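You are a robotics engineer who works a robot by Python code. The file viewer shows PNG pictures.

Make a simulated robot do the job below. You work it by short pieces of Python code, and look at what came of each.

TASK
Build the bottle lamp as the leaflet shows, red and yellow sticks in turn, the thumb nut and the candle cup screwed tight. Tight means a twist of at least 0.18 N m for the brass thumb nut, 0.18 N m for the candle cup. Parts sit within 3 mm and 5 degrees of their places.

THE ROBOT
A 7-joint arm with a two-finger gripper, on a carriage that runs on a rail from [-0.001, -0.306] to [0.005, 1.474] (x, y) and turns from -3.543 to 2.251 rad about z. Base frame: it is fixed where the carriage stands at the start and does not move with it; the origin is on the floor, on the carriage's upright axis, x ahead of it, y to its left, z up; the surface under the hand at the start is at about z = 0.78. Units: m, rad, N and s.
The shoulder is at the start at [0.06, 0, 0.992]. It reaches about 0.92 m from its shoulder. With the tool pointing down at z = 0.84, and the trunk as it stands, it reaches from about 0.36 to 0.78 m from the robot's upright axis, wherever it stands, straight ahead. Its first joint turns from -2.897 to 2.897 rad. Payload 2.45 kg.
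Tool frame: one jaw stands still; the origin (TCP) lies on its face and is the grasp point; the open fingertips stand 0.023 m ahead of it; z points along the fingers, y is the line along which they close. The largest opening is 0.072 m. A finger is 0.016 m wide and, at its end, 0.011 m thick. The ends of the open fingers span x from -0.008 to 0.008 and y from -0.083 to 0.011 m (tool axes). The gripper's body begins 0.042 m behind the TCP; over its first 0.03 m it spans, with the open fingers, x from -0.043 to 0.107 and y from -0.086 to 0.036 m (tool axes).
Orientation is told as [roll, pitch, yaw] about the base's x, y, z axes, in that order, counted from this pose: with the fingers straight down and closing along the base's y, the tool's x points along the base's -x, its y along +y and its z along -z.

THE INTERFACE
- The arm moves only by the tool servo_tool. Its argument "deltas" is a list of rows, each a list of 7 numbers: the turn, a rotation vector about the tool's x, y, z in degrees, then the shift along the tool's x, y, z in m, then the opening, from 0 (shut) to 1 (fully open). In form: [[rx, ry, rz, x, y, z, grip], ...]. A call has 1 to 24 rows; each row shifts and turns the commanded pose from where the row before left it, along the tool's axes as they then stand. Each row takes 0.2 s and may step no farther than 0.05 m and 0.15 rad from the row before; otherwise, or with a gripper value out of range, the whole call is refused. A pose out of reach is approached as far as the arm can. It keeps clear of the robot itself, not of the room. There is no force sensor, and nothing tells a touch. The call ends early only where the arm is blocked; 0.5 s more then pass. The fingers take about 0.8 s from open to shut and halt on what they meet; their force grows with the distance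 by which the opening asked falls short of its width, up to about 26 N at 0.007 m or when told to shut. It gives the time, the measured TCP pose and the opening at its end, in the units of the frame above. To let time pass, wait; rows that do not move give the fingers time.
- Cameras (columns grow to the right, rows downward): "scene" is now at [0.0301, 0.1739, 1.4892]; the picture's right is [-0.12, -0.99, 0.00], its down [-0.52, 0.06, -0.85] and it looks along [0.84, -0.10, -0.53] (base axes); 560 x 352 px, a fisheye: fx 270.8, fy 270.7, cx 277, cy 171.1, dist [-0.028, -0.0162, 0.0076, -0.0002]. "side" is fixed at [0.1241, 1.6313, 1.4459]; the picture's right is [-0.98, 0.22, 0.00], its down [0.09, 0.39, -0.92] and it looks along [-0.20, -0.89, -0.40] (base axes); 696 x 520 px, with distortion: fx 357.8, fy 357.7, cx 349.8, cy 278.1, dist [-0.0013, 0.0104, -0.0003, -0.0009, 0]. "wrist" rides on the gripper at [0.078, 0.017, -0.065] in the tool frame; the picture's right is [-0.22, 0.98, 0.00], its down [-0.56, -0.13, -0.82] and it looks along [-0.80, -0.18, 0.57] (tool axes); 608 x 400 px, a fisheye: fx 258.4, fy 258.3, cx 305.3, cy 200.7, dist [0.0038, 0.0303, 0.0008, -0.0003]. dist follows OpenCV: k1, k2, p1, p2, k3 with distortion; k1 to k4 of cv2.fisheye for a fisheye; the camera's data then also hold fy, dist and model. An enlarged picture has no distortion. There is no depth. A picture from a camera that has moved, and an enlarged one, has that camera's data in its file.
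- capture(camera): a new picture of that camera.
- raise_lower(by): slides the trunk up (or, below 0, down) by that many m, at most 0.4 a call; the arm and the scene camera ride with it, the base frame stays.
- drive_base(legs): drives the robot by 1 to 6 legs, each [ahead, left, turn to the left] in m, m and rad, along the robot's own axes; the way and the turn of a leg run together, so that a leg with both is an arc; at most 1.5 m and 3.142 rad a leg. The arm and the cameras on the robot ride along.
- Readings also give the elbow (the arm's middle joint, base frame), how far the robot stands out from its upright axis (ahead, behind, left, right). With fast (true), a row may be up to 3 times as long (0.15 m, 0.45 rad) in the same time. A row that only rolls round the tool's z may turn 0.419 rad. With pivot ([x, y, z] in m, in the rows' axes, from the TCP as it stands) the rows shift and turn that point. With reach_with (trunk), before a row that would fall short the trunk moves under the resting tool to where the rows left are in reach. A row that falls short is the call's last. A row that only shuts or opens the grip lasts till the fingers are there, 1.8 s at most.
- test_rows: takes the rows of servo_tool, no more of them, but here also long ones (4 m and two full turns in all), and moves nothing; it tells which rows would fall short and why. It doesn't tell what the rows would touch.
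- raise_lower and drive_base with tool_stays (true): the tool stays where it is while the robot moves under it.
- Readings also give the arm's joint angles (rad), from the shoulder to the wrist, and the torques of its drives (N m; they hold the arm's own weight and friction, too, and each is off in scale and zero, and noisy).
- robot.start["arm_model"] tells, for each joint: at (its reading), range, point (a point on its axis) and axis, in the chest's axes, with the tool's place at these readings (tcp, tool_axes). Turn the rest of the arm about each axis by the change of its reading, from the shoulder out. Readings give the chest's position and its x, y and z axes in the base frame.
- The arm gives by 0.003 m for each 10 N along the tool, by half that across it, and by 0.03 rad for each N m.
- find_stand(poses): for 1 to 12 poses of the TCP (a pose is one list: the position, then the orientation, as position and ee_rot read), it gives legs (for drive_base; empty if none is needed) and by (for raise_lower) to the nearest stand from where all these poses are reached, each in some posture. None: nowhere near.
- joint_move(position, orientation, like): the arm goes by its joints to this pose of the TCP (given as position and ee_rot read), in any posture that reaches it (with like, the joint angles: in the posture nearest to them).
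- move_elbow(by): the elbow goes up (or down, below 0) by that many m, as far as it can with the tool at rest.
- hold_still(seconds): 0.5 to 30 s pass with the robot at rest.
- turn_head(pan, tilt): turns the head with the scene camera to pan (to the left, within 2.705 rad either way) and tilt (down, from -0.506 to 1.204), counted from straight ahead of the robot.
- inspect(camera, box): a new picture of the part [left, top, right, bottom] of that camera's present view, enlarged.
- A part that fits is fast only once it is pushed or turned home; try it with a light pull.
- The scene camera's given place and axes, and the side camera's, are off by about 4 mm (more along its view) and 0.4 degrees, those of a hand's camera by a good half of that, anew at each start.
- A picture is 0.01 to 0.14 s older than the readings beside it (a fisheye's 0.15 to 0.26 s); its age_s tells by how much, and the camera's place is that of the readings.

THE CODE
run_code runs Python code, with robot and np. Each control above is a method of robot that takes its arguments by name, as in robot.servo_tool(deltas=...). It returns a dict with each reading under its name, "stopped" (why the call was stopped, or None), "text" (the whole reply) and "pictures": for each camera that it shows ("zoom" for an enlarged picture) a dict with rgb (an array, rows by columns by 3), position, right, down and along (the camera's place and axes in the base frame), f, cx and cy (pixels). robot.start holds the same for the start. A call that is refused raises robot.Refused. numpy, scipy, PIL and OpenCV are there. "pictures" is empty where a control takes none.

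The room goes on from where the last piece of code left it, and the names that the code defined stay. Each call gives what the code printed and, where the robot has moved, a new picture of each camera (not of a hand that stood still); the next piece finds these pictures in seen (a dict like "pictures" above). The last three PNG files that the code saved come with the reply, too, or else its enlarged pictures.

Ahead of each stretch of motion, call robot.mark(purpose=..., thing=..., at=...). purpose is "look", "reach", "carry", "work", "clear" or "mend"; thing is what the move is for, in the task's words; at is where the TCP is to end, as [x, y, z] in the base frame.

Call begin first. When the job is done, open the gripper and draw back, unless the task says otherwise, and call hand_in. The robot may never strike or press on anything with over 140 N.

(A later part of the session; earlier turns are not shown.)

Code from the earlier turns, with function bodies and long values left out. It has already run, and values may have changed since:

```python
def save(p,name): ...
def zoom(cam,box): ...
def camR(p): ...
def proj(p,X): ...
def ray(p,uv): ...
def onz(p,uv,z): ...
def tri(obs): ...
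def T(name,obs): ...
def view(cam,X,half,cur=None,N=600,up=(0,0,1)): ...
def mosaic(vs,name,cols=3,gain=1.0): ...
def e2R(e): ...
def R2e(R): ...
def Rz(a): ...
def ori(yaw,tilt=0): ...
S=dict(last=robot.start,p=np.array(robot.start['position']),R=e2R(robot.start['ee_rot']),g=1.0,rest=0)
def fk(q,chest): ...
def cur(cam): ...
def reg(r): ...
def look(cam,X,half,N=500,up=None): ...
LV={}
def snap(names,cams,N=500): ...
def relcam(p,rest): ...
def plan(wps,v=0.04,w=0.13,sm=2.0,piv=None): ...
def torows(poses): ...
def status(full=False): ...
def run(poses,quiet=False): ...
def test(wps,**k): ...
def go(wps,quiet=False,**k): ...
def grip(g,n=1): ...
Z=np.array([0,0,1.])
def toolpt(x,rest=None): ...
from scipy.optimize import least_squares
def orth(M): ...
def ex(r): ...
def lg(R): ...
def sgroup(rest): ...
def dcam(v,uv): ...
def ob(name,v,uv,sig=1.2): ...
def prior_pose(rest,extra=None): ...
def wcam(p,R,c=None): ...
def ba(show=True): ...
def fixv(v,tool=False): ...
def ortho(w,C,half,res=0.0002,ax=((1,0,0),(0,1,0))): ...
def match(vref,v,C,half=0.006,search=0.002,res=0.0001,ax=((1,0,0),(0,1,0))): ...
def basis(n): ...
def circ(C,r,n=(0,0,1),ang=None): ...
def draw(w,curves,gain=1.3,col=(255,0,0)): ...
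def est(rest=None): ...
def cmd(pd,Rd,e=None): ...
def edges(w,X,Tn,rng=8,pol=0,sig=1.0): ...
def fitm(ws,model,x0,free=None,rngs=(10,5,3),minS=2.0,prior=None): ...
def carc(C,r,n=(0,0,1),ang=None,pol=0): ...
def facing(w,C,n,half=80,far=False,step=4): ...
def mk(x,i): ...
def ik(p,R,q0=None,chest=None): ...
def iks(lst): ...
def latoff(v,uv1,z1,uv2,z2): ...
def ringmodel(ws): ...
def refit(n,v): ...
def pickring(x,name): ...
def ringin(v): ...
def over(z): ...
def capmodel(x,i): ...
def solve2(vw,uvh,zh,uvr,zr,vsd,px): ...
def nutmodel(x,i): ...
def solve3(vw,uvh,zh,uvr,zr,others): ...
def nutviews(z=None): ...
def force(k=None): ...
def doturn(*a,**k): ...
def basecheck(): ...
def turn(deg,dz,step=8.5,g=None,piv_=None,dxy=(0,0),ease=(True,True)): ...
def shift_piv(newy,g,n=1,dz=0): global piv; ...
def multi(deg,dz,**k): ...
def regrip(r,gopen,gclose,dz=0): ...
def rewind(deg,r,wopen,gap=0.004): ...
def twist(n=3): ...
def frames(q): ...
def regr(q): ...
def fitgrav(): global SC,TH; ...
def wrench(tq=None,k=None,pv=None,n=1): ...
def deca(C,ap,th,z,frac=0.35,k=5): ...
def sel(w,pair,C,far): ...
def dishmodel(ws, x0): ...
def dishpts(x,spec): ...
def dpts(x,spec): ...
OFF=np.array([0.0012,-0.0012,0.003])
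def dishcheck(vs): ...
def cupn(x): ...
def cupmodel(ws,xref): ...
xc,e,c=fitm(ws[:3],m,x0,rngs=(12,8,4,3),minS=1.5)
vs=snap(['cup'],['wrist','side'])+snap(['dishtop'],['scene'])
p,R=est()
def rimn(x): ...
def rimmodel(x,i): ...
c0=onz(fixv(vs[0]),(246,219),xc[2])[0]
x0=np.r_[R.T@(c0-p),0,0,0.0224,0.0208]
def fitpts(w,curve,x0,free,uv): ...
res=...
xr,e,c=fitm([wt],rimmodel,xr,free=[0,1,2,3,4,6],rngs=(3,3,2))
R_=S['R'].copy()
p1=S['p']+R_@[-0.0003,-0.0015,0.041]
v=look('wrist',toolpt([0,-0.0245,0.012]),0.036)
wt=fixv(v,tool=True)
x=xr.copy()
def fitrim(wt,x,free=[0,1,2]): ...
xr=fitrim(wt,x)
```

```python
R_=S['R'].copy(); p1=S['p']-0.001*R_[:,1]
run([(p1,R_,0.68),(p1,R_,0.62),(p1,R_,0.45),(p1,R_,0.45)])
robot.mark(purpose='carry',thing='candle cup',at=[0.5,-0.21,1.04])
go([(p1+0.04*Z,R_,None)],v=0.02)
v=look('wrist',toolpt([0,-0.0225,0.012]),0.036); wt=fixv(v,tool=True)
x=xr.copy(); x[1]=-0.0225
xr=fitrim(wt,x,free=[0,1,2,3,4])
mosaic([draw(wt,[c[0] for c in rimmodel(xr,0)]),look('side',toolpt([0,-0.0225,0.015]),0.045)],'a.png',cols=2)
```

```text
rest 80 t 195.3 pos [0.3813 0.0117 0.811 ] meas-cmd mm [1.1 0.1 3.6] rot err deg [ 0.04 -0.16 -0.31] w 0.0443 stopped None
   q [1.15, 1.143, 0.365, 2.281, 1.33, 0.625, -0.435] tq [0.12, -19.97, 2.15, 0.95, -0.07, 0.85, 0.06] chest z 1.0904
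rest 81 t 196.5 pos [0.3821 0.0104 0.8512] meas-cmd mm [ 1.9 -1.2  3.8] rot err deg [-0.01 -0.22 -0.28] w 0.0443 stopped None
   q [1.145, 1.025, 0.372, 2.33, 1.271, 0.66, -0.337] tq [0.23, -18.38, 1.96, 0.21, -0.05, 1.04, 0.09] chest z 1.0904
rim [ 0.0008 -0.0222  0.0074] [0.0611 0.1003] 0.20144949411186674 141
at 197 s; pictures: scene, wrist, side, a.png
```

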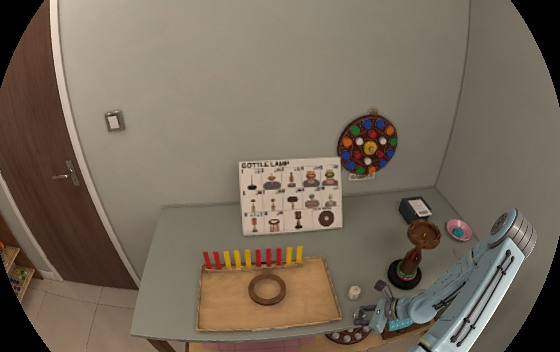

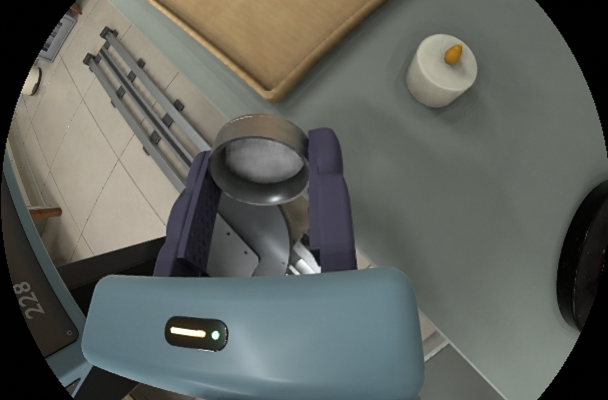

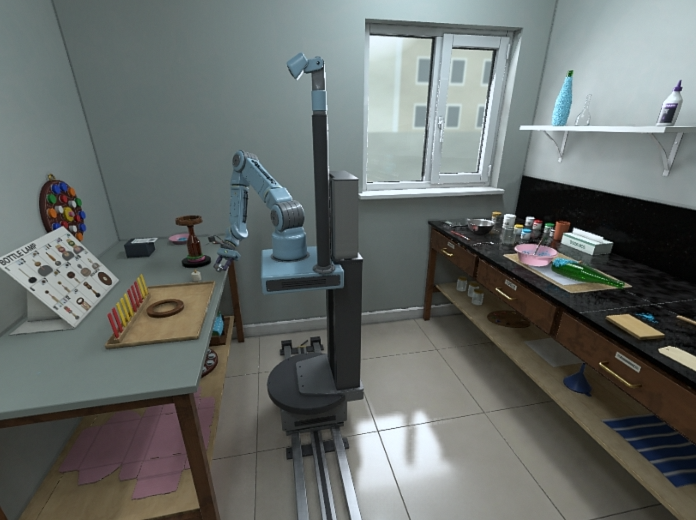

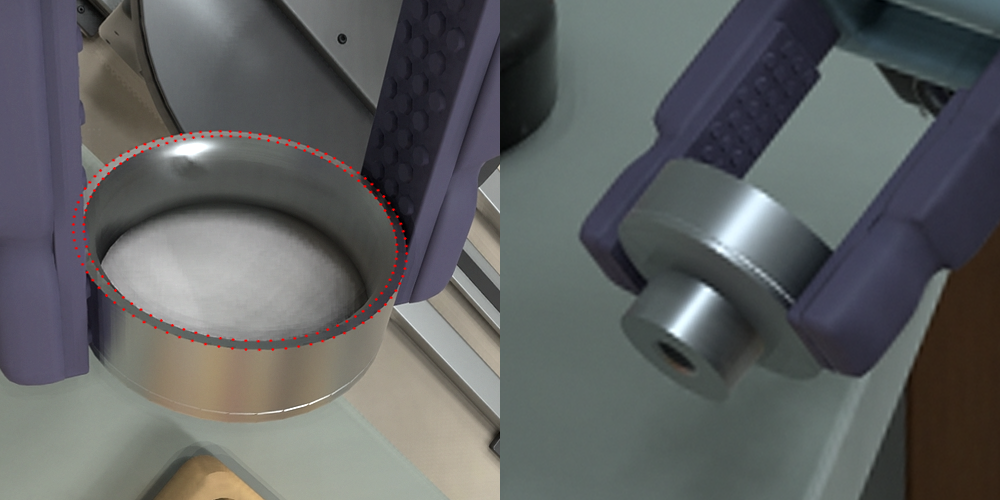

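```python
hu=np.array([0.0008,-0.0222,0.0354]); Rq=ori(50)
AXR=np.array([0.5200,-0.2165,1.0108])
pd=AXR+0.02*Z-Rq@hu-OFF
robot.mark(purpose='carry',thing='candle cup',at=list(pd+OFF-0.028*Z))
go([(np.array([0.385,0.0,0.93]),ori(-100,36),None),(np.array([0.42,-0.05,1.04]),ori(-35,12),None),(pd+np.array([-0.025,0.045,0.02]),ori(35,0),None),(pd+0.006*Z,Rq,None,0.025),(pd,Rq,None,0.01)],w=0.14)
C=AXR+0.02*Z
vs=[look('wrist',C,0.04,up=(0,0,1)),look('side',C,0.04),look('scene',C,0.04)]
mosaic(vs,'a.png',gain=1.4)
```

```text
rest 83 t 202.8 pos [ 0.5028 -0.2027  1.0665] meas-cmd mm [ 0.5 -2.3  3.3] rot err deg [ 0.   0.  -0.5] w 0.0443 stopped None
   q [0.925, 0.672, 0.408, 1.515, -0.621, 1.194, -1.634] tq [-0.39, -22.78, 0.71, -7.7, 0.06, -0.25, 0.09] chest z 1.093
at 203 s; pictures: scene, wrist, side, a.png
```

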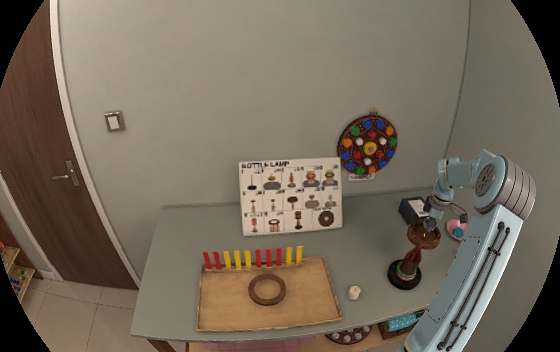

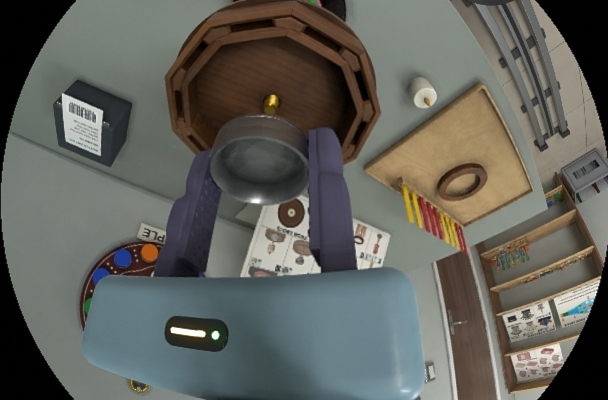

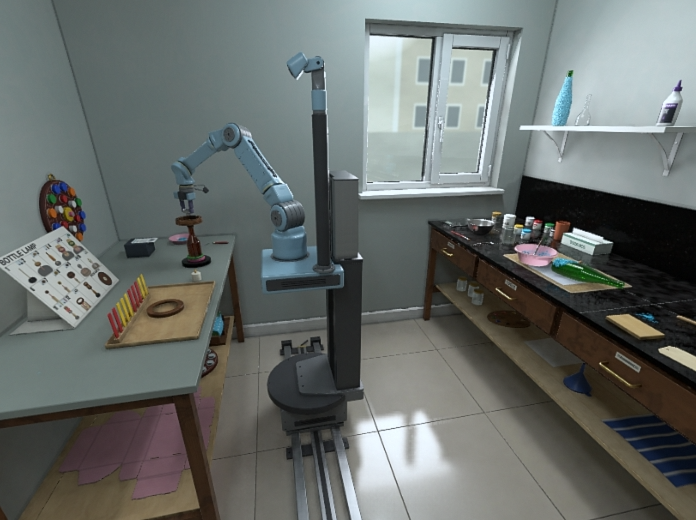

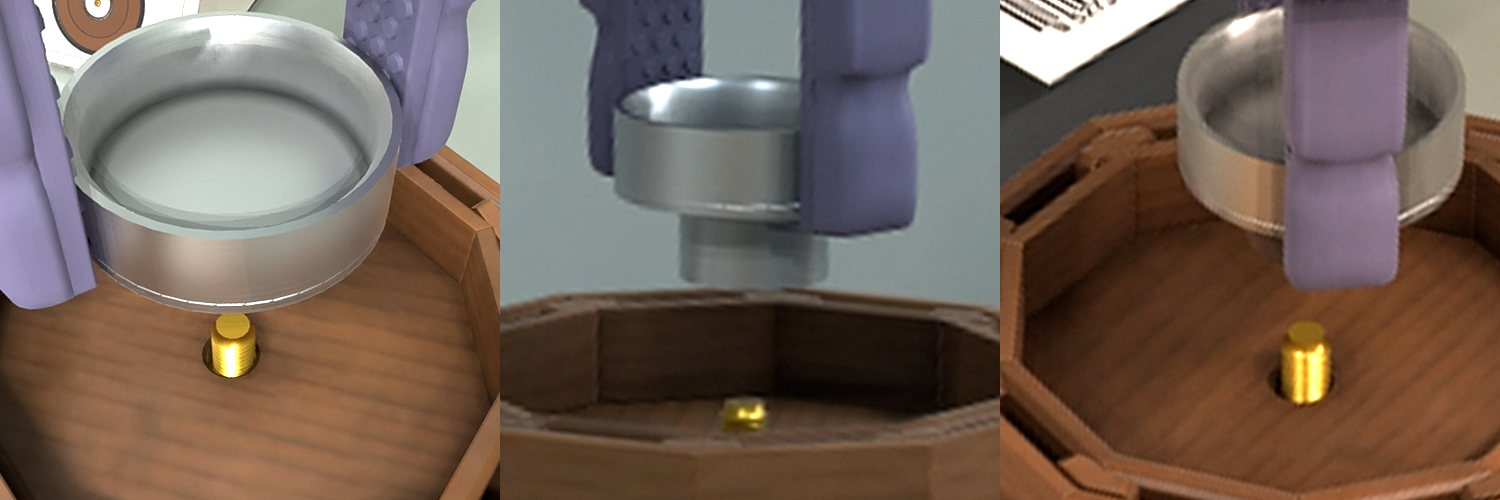

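```python
p,R=est(); rim=p+R@xr[:3]; uvr=proj(fixv(vs[0]),rim)[0]
dx=solve3(vs[0],uvr,rim[2],(233,326),rim[2]-0.028-0.0209,[(vs[1],-8),(vs[2],-14.5)])
def dishcorners(v):
    return v
VREF=vs
go([(S['p']+dx-0.017*Z,S['R'],None,0.007)])
vs=[look('wrist',C,0.06,up=(0,0,1)),look('side',C,0.04),look('scene',C,0.04)]
mosaic(vs,'a.png',gain=1.4)
```

```text
wrist only [0.74 0.41] all [1.65 0.88] res [-0.14 -0.52  0.53]
rest 84 t 204.3 pos [ 0.5057 -0.2009  1.049 ] meas-cmd mm [ 1.7 -1.4  2.8] rot err deg [ 0.07  0.09 -0.5 ] w 0.0443 stopped None
   q [0.916, 0.695, 0.401, 1.529, -0.62, 1.15, -1.604] tq [-0.59, -23.04, 1.58, -7.47, -0.15, -0.03, 0.02] chest z 1.093
at 204 s; pictures: scene, wrist, side, a.png
```

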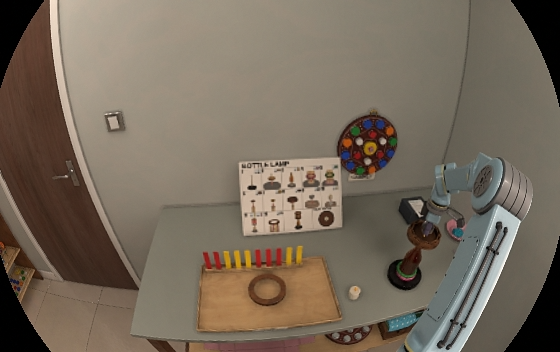

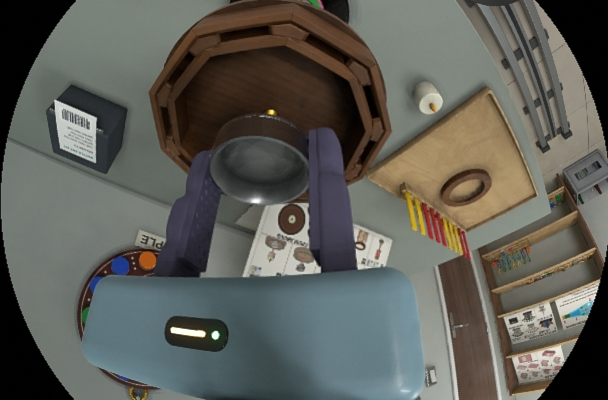

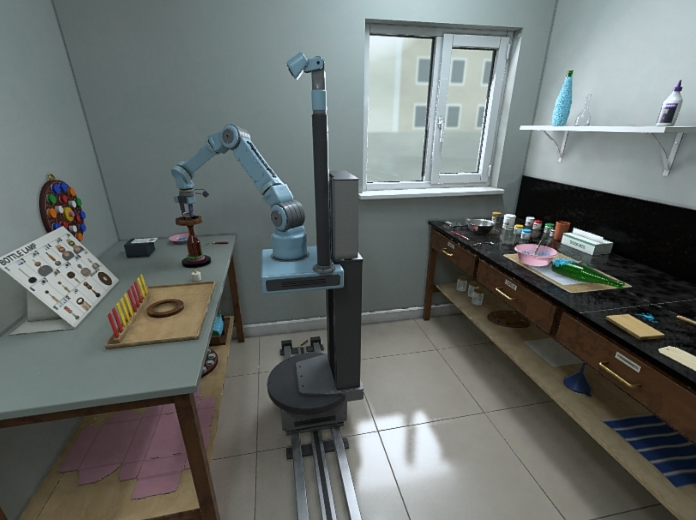

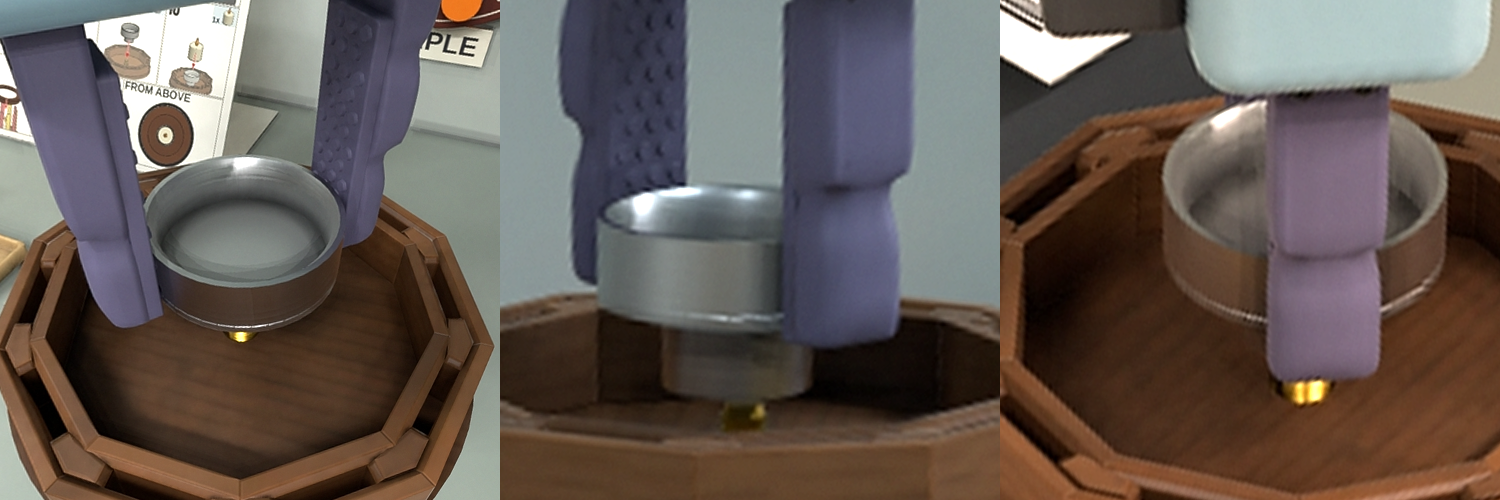

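```python
piv=np.array([0.0008,-0.0222,0.02])
p1=S['p']+np.array([-0.0011,0.0003,-0.0005])
go([(p1,S['R'],None,0.002),(p1-0.007*Z,S['R'],None,0.003)]); print(wrench())
def cupviews():
    C=AXR+0.012*Z
    return [zoom('wrist',[190,80,340,230])['rgb'][54:554,54:554],look('side',C,0.04),look('scene',C,0.04)]
mosaic(cupviews(),'a.png',gain=1.4)
```

```text
rest 85 t 205.7 pos [ 0.5027 -0.2012  1.042 ] meas-cmd mm [-0.2 -2.   3.3] rot err deg [ 0.   0.  -0.5] w 0.0443 stopped None
   q [0.916, 0.702, 0.398, 1.543, -0.616, 1.126, -1.593] tq [-0.44, -22.3, 0.82, -7.44, -0.1, -0.06, -0.05] chest z 1.0929
[ 0.7  -0.11 -0.25  0.04  0.2   0.05]
at 206 s; pictures: scene, wrist, side, a.png
```

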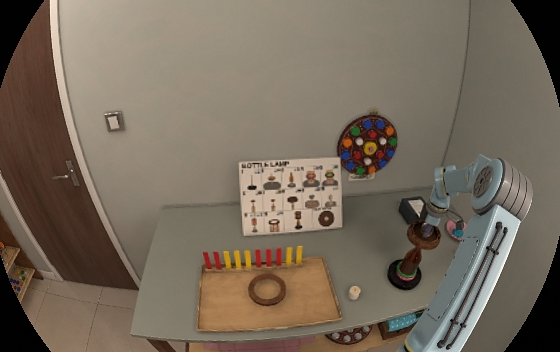

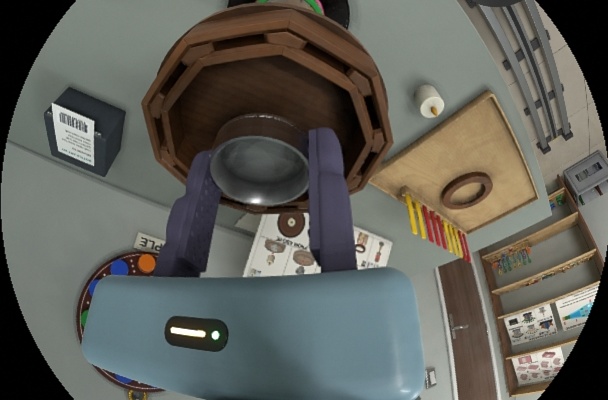

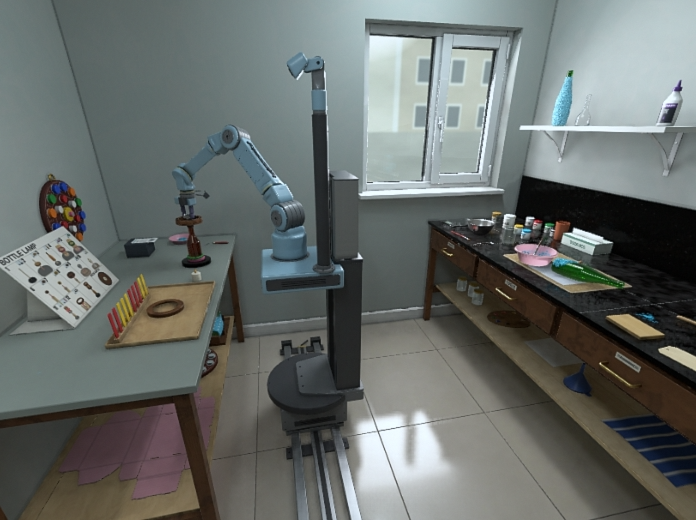

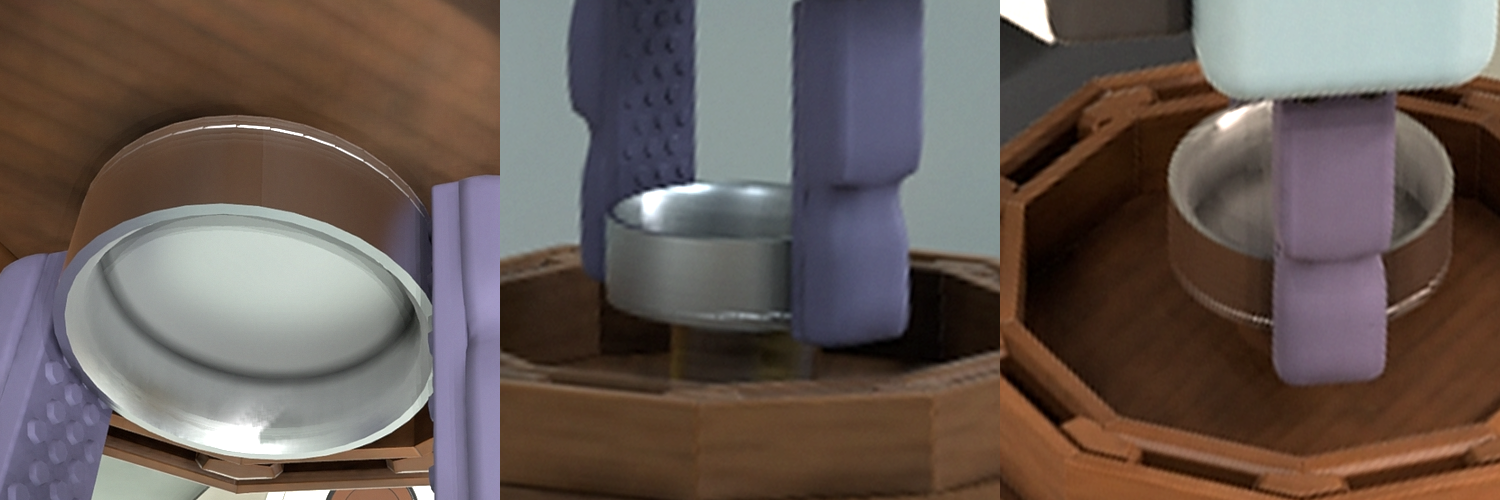

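```python
doturn(70,0.0045); print(wrench())
def rimz():
    "height of the cup's rim from the side camera (same bias in all readings)"
    v=look('side',AXR+0.012*Z,0.04); w=fixv(v)
    def m(x,i):
        C=np.array([x[0],AXR[1],x[1]]); return [carc(C,0.0224,Z,facing(w,C,Z,50,True,5)),carc(C,0.0224,Z,facing(w,C,Z,50,False,5))]
    return v
mosaic(cupviews(),'a.png',gain=1.4)
```

```text
rest 86 t 207.9 pos [ 0.5002 -0.2266  1.0387] meas-cmd mm [ 0.5 -2.1  4.5] rot err deg [ 0.06 -0.23 -0.82] w 0.0443 stopped None
   q [1.087, 0.791, 0.651, 1.487, -0.857, 1.22, -2.73] tq [-1.0, -20.95, 3.36, -6.8, -0.4, -0.56, -0.48] chest z 1.0928
[ 2.77 -1.3  -3.29 -0.01  0.29  0.55]
at 208 s; pictures: scene, wrist, side, a.png
```

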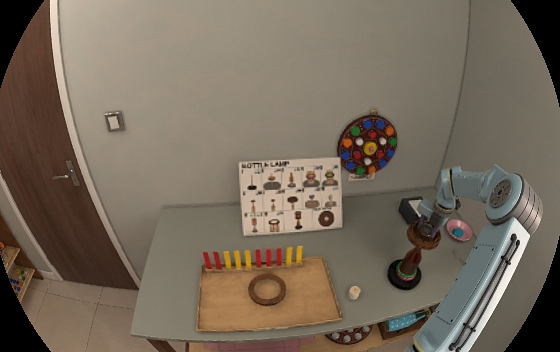

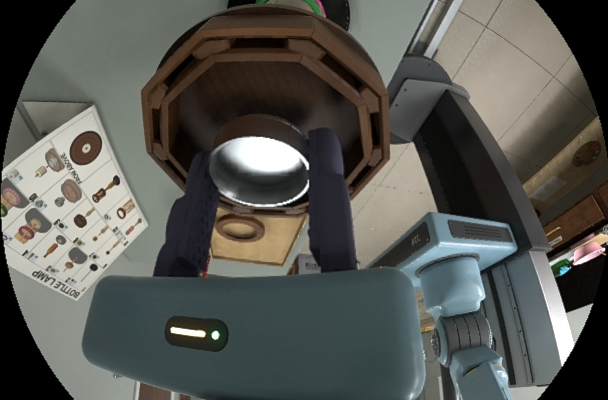

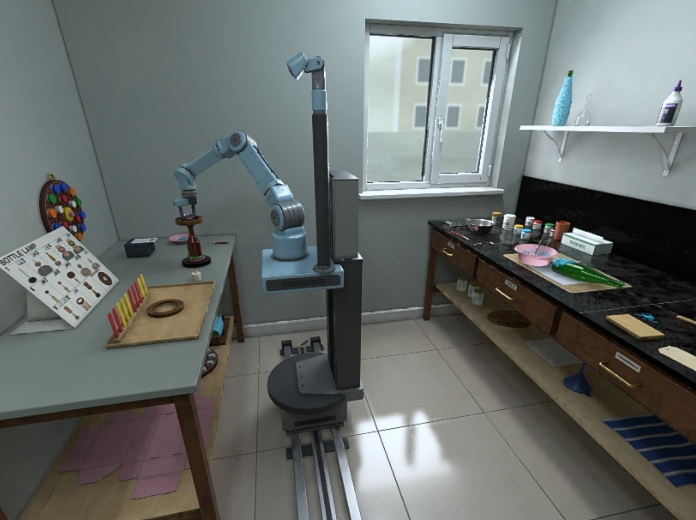

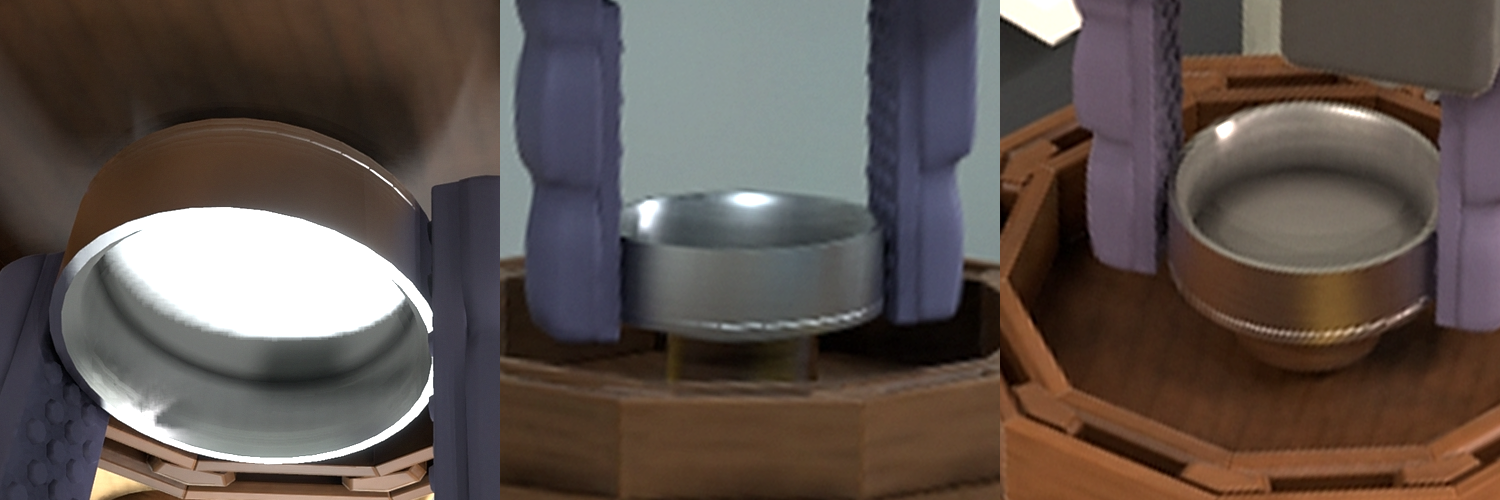

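```python
vb=[LV['base','scene',69],look('scene',[0.52,-0.215,0.80],0.08),look('side',[0.52,-0.215,0.80],0.08)]
os_=[ortho(fixv(v),[0.5204,-0.2155,0.8015],0.075,0.0003,ax=((0,-1,0),(1,0,0)))[:500,:500] for v in vb]
mosaic([np.clip(o*2.2,0,255) for o in os_]+[look('scene',[0.5204,-0.215,1.012],0.072),LV['dishtop','scene',78],look('side',[0.52,-0.215,0.99],0.072)],'a.png',gain=1.3)
```

```text
at 208 s; pictures: a.png
```

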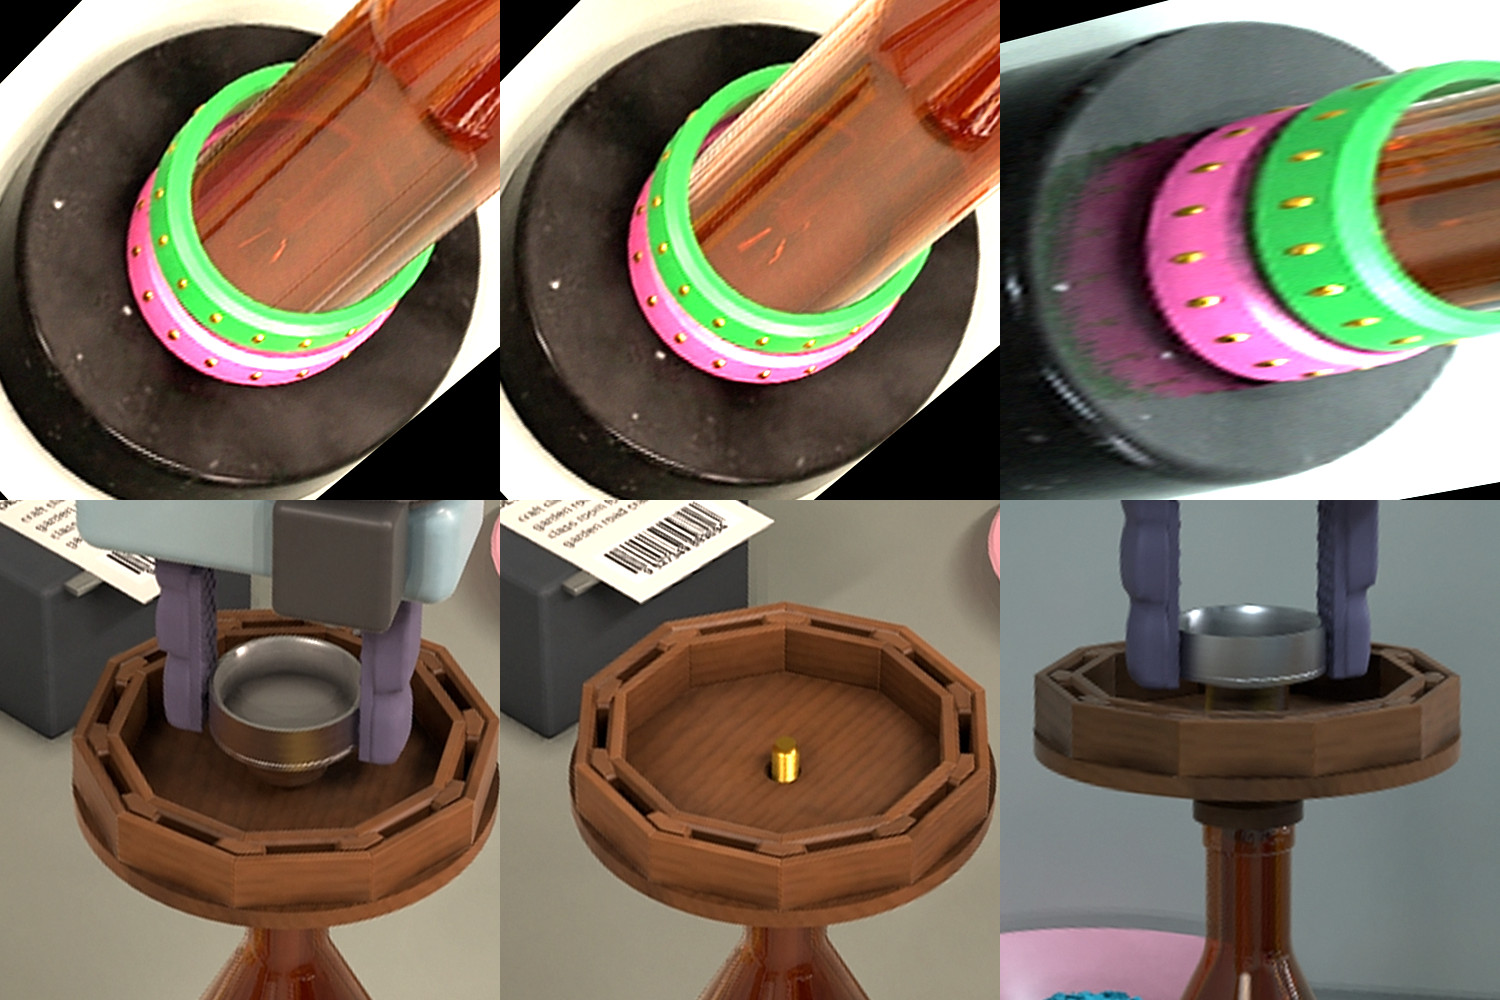

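```python
robot.mark(purpose='work',thing='candle cup',at=[0.52,-0.24,1.036])
multi(-360,0.00125); print(wrench())
a=cupviews()[1]
rewind(360,0.0224,0.74)
mosaic([a]+cupviews()[:2],'a.png',gain=1.4)
```

```text
rest 87 t 212.9 pos [ 0.5396 -0.2048  1.0378] meas-cmd mm [ 0.6 -1.1  4.2] rot err deg [-0.16  0.17  0.07] w 0.0443 stopped None
   q [0.597, 0.745, -0.063, 1.401, -0.272, 1.168, 0.058] tq [1.1, -21.0, -1.0, -6.03, 0.0, 0.26, 0.1] chest z 1.0926
rest 88 t 217.5 pos [ 0.5003 -0.2263  1.0385] meas-cmd mm [ 0.6 -1.8  5.5] rot err deg [ 0.03 -0.05 -0.19] w 0.0443 stopped None
   q [0.187, 0.892, -0.923, 1.491, 0.379, 1.346, 2.559] tq [0.84, -21.23, -6.55, -5.33, -0.18, 0.17, 0.03] chest z 1.0933
[-0.92 -0.49 -2.65  0.22  0.16 -0.02]
rest 90 t 223.4 pos [ 0.5436 -0.2031  1.0366] meas-cmd mm [ 1.  -1.5  3.6] rot err deg [ 0.06 -0.1  -0.39] w 0.0531 stopped None
   q [0.595, 0.75, -0.054, 1.396, -0.274, 1.168, 0.073] tq [-0.27, -24.05, -1.69, -7.89, -0.01, 0.01, 0.01] chest z 1.0925
rest 91 t 228.4 pos [ 0.4973 -0.2273  1.0368] meas-cmd mm [ 1.2 -0.7  3.8] rot err deg [-0.21  0.01 -0.25] w 0.0531 stopped None
   q [1.093, 0.791, 0.646, 1.494, -0.857, 1.215, -2.745] tq [0.67, -22.72, 3.15, -7.35, 0.1, 0.08, 0.0] chest z 1.0927
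at 228 s; pictures: scene, wrist, side, a.png
```

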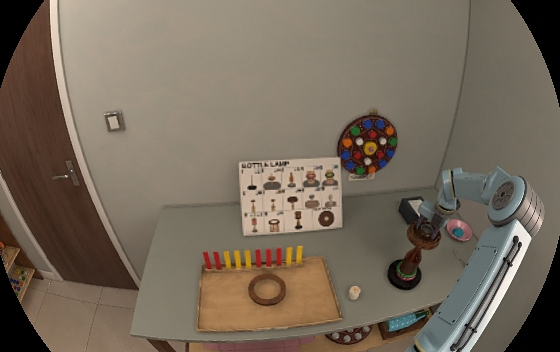

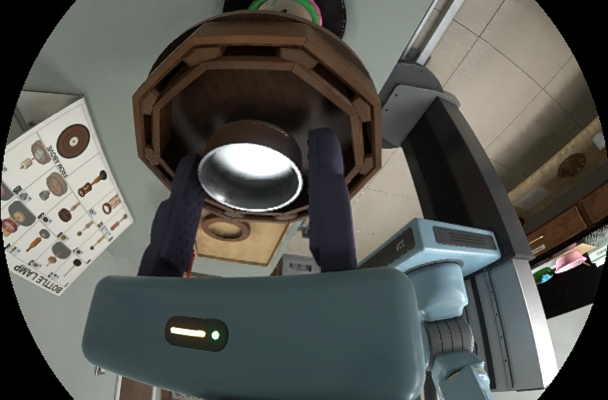

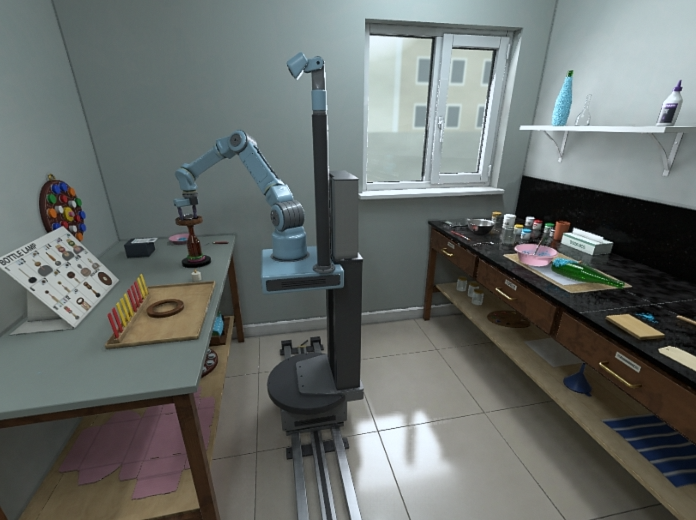

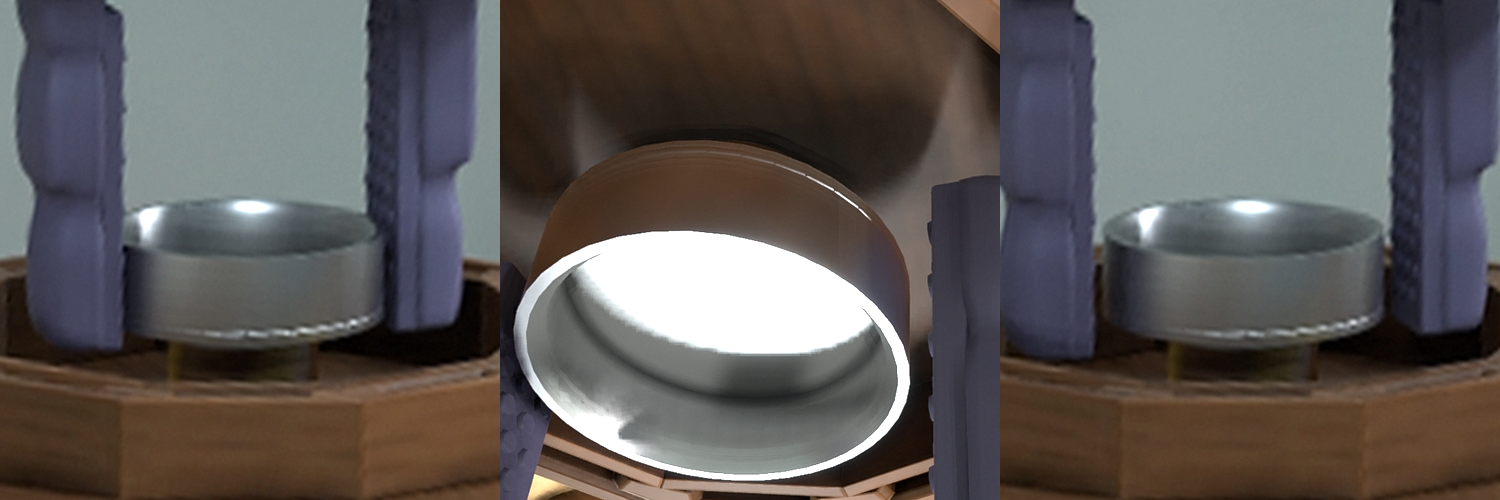

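```python
def recentre():
    global piv
    v=look('wrist',toolpt([0,-0.0264,0.012]),0.036); wt=fixv(v,tool=True); x=xr.copy(); x[:3]=[0.0003,-0.0264,0.007]; x[3:5]=0
    y=fitrim(wt,x); return y,draw(wt,[c[0] for c in rimmodel(y,0)])
y,im=recentre()
if abs(y[0]-piv[0])<0.003 and abs(y[1]-piv[1])<0.003: piv=np.array([(y[0]+piv[0])/2,(y[1]+piv[1])/2,0.02])
print(piv)
regrip(0.0222,0.68,0.45)
multi(-360,0.00125); print(wrench())
a=cupviews()[1]
rewind(360,0.0224,0.74)
y,im2=recentre()
mosaic([im,im2,cupviews()[1]],'a.png',gain=1.2)
```

```text
rim [ 0.0006 -0.0265  0.0048] [0. 0.] 0.2406952850876709 137
[ 0.0007 -0.0265  0.02  ]
rest 92 t 229.3 pos [ 0.4998 -0.2263  1.0364] meas-cmd mm [ 0.  -1.8  3.4] rot err deg [-0.21  0.01 -0.25] w 0.0444 stopped None
   q [1.084, 0.792, 0.644, 1.489, -0.857, 1.218, -2.74] tq [0.74, -22.67, 2.78, -6.63, 0.11, -0.08, -0.02] chest z 1.0927
rest 93 t 234.2 pos [ 0.539  -0.2061  1.0374] meas-cmd mm [ 0.1 -2.6  5.1] rot err deg [ 0.01 -0.13 -0.1 ] w 0.0444 stopped None
   q [0.597, 0.745, -0.065, 1.408, -0.26, 1.159, 0.056] tq [0.06, -23.01, -1.57, -6.64, 0.05, 0.66, 0.1] chest z 1.0923
rest 94 t 239.0 pos [ 0.5003 -0.2262  1.0357] meas-cmd mm [ 0.5 -1.7  4. ] rot err deg [-0.21  0.01 -0.25] w 0.0444 stopped None
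   q [0.188, 0.888, -0.909, 1.492, 0.367, 1.332, 2.576] tq [-0.43, -24.17, -6.05, -6.73, 0.29, 0.65, -0.08] chest z 1.0931
[0.12 1.62 2.55 0.35 0.09 0.06]
rest 96 t 244.8 pos [ 0.5421 -0.2026  1.0363] meas-cmd mm [-0.4 -1.2  4.6] rot err deg [ 0.06 -0.1   0.13] w 0.053 stopped None
   q [0.586, 0.75, -0.068, 1.401, -0.26, 1.164, 0.058] tq [0.28, -23.49, -1.33, -7.43, -0.18, 0.06, -0.01] chest z 1.0931
rest 97 t 249.4 pos [ 0.4969 -0.2272  1.0377] meas-cmd mm [ 0.8 -0.6  6. ] rot err deg [-0.11  0.2  -0.14] w 0.053 stopped None
   q [1.098, 0.791, 0.656, 1.497, -0.867, 1.218, -2.738] tq [0.0, -22.37, 3.22, -7.25, 0.03, 0.0, -0.01] chest z 1.0908
rim [ 0.002  -0.0272  0.0069] [0. 0.] 0.24879377415669005 139
at 249 s; pictures: scene, wrist, side, a.png
```

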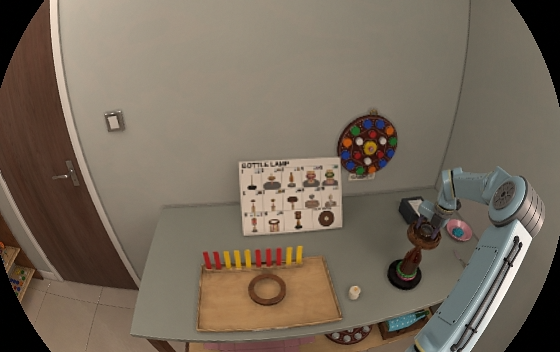

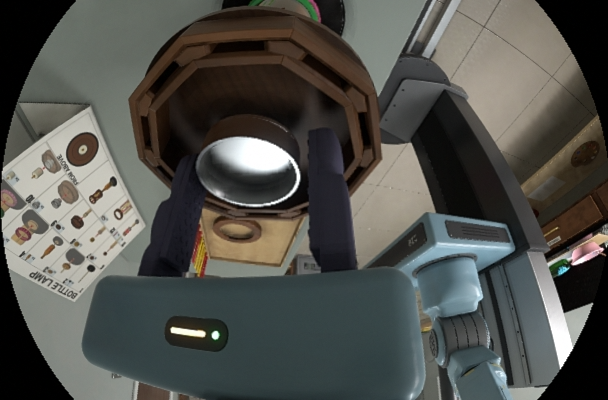

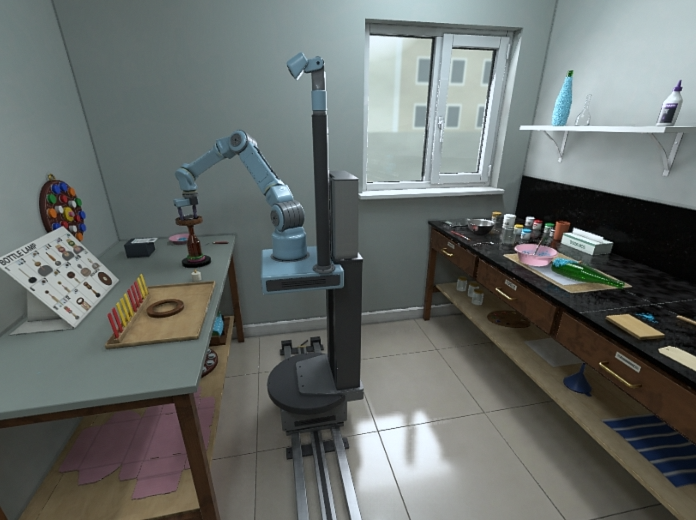

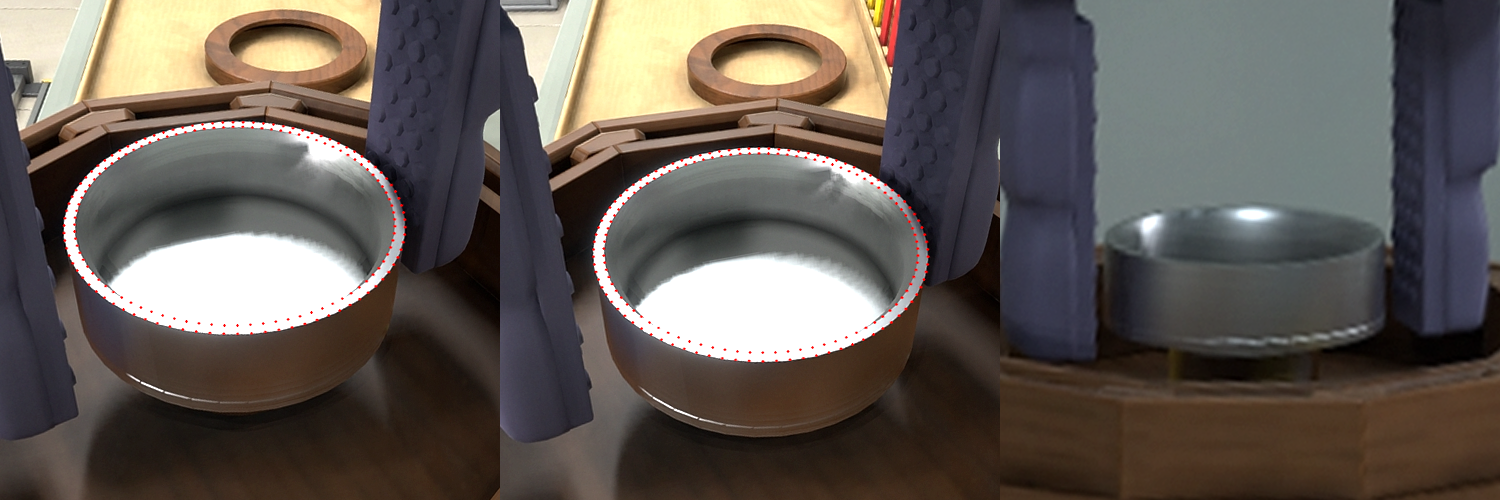

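```python
piv=np.array([0.0013,-0.0269,0.02])
doturn(9,0,ease=(False,False))
regrip(0.0222,0.68,0.45)
multi(-335,0.0022); print(wrench())
mosaic([cupviews()[1],look('side',[0.52,-0.215,0.81],0.08)],'a.png',gain=1.5,cols=2)
```

```text
rest 98 t 250.3 pos [ 0.4993 -0.2313  1.0377] meas-cmd mm [ 0.9 -1.1  6. ] rot err deg [ 0.17  0.06 -0.08] w 0.053 stopped None
   q [1.11, 0.81, 0.681, 1.471, -0.89, 1.246, -2.904] tq [0.01, -23.22, 2.92, -6.93, 0.13, -0.09, 0.05] chest z 1.0908
rest 99 t 251.2 pos [ 0.5019 -0.2294  1.0357] meas-cmd mm [-0.1 -2.2  4. ] rot err deg [ 0.17  0.06 -0.2 ] w 0.0447 stopped None
   q [1.103, 0.81, 0.681, 1.47, -0.89, 1.246, -2.897] tq [0.49, -22.95, 3.23, -6.73, 0.16, 0.12, 0.01] chest z 1.0908
rest 100 t 255.8 pos [ 0.5357 -0.2     1.0362] meas-cmd mm [ 0.8 -2.3  5.6] rot err deg [-0.3   0.09 -0.63] w 0.0447 stopped None
   q [0.646, 0.73, 0.028, 1.442, -0.335, 1.138, -0.239] tq [-0.71, -20.73, 0.06, -7.12, 0.32, -0.17, 0.02] chest z 1.093
rest 101 t 260.3 pos [ 0.5093 -0.2352  1.0367] meas-cmd mm [ 0.1 -1.5  7.2] rot err deg [ 0.05 -0.28 -0.56] w 0.0447 stopped None
   q [0.286, 0.855, -0.75, 1.431, 0.26, 1.293, 2.096] tq [-0.61, -20.26, -4.59, -4.8, 0.15, 0.26, 0.11] chest z 1.0928
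[-0.15  1.69 -6.25 -0.11 -0.01 -0.12]
at 260 s; pictures: scene, wrist, side, a.png
```

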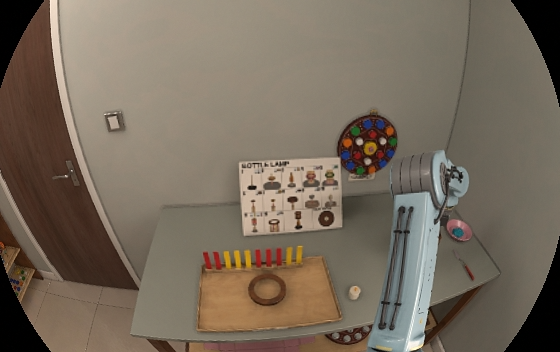

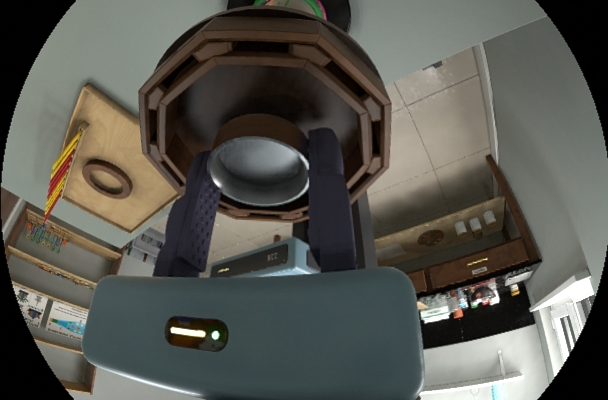

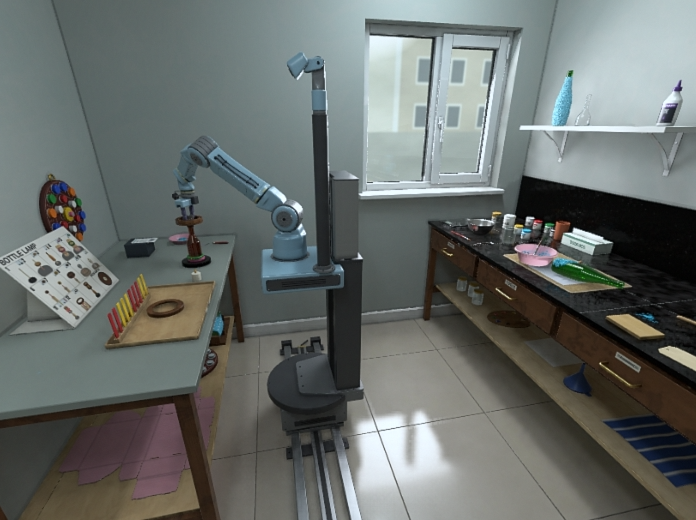

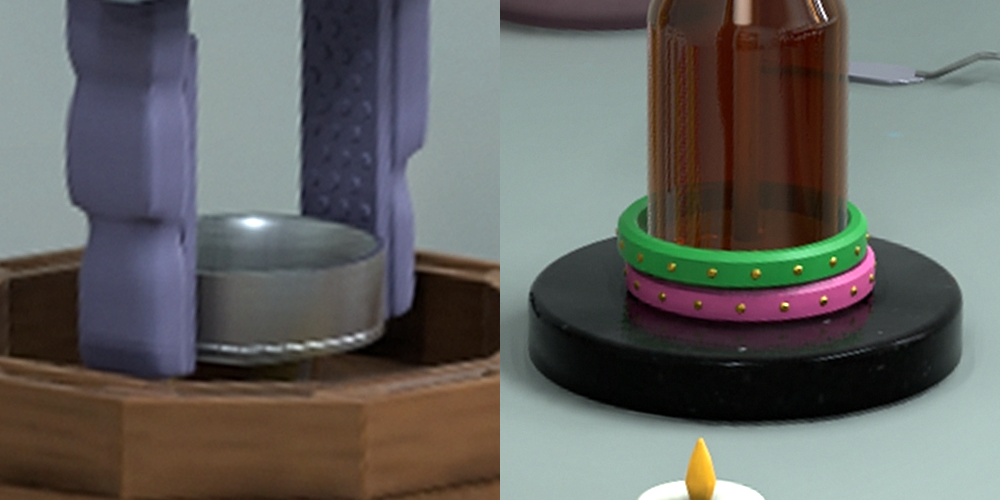

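```python
def tw(n=2):
    t=[S['last']['joint torques']]+[robot.hold_still(seconds=0.5)['joint torques'] for i in range(n-1)]
    w_=wrench(np.mean(t,0),n=n); print('   j7',[x[6] for x in t],'wrench',w_); return -w_[5]
for st_ in (25,12,10,8):
    doturn(-st_,0.0); t=tw(2)
    if t>0.33: break
mosaic([cupviews()[1],look('side',[0.52,-0.215,0.81],0.08)],'a.png',gain=1.5,cols=2)
```

```text
rest 102 t 261.4 pos [ 0.5019 -0.2293  1.0365] meas-cmd mm [-0.1 -2.1  7. ] rot err deg [ 0.09 -0.3  -0.43] w 0.0447 stopped None
   q [0.222, 0.876, -0.86, 1.473, 0.337, 1.319, 2.45] tq [-0.01, -20.44, -5.15, -5.51, 0.5, -0.03, 0.07] chest z 1.0926
   j7 [0.07, 0.2] wrench [ 2.32 -0.57 -6.51 -0.1   0.04 -0.09]
rest 103 t 262.7 pos [ 0.4991 -0.2243  1.0362] meas-cmd mm [-0.6 -1.1  6.7] rot err deg [-0.13 -0.26 -0.12] w 0.0447 stopped None
   q [0.183, 0.89, -0.922, 1.499, 0.382, 1.333, 2.611] tq [-0.45, -19.3, -5.37, -4.14, 0.2, 0.38, 0.02] chest z 1.0926
   j7 [0.02, 0.0] wrench [-0.6   2.31 -6.89 -0.04 -0.21 -0.06]
rest 104 t 264.1 pos [ 0.4978 -0.2211  1.0362] meas-cmd mm [-0.7 -1.6  6.7] rot err deg [-0.08 -0.32 -0.31] w 0.0447 stopped None
   q [0.154, 0.909, -0.976, 1.513, 0.419, 1.356, 2.749] tq [-1.47, -18.62, -5.57, -4.24, 0.12, 0.55, 0.18] chest z 1.0926
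   j7 [0.18, 0.16] wrench [ 1.05  2.46 -6.67 -0.06  0.22 -0.21]
rest 105 t 265.3 pos [ 0.4979 -0.219   1.0357] meas-cmd mm [-0.  -2.5  6.2] rot err deg [-0.3  -0.28  0.07] w 0.0447 stopped None
   q [0.106, 0.951, -1.068, 1.529, 0.478, 1.403, 2.819] tq [-1.65, -18.9, -5.93, -3.56, 0.38, 0.66, 0.33] chest z 1.0934
   j7 [0.33, 0.2] wrench [-0.04  3.73 -7.06 -0.08 -0.05 -0.35]
at 266 s; pictures: scene, wrist, side, a.png
```

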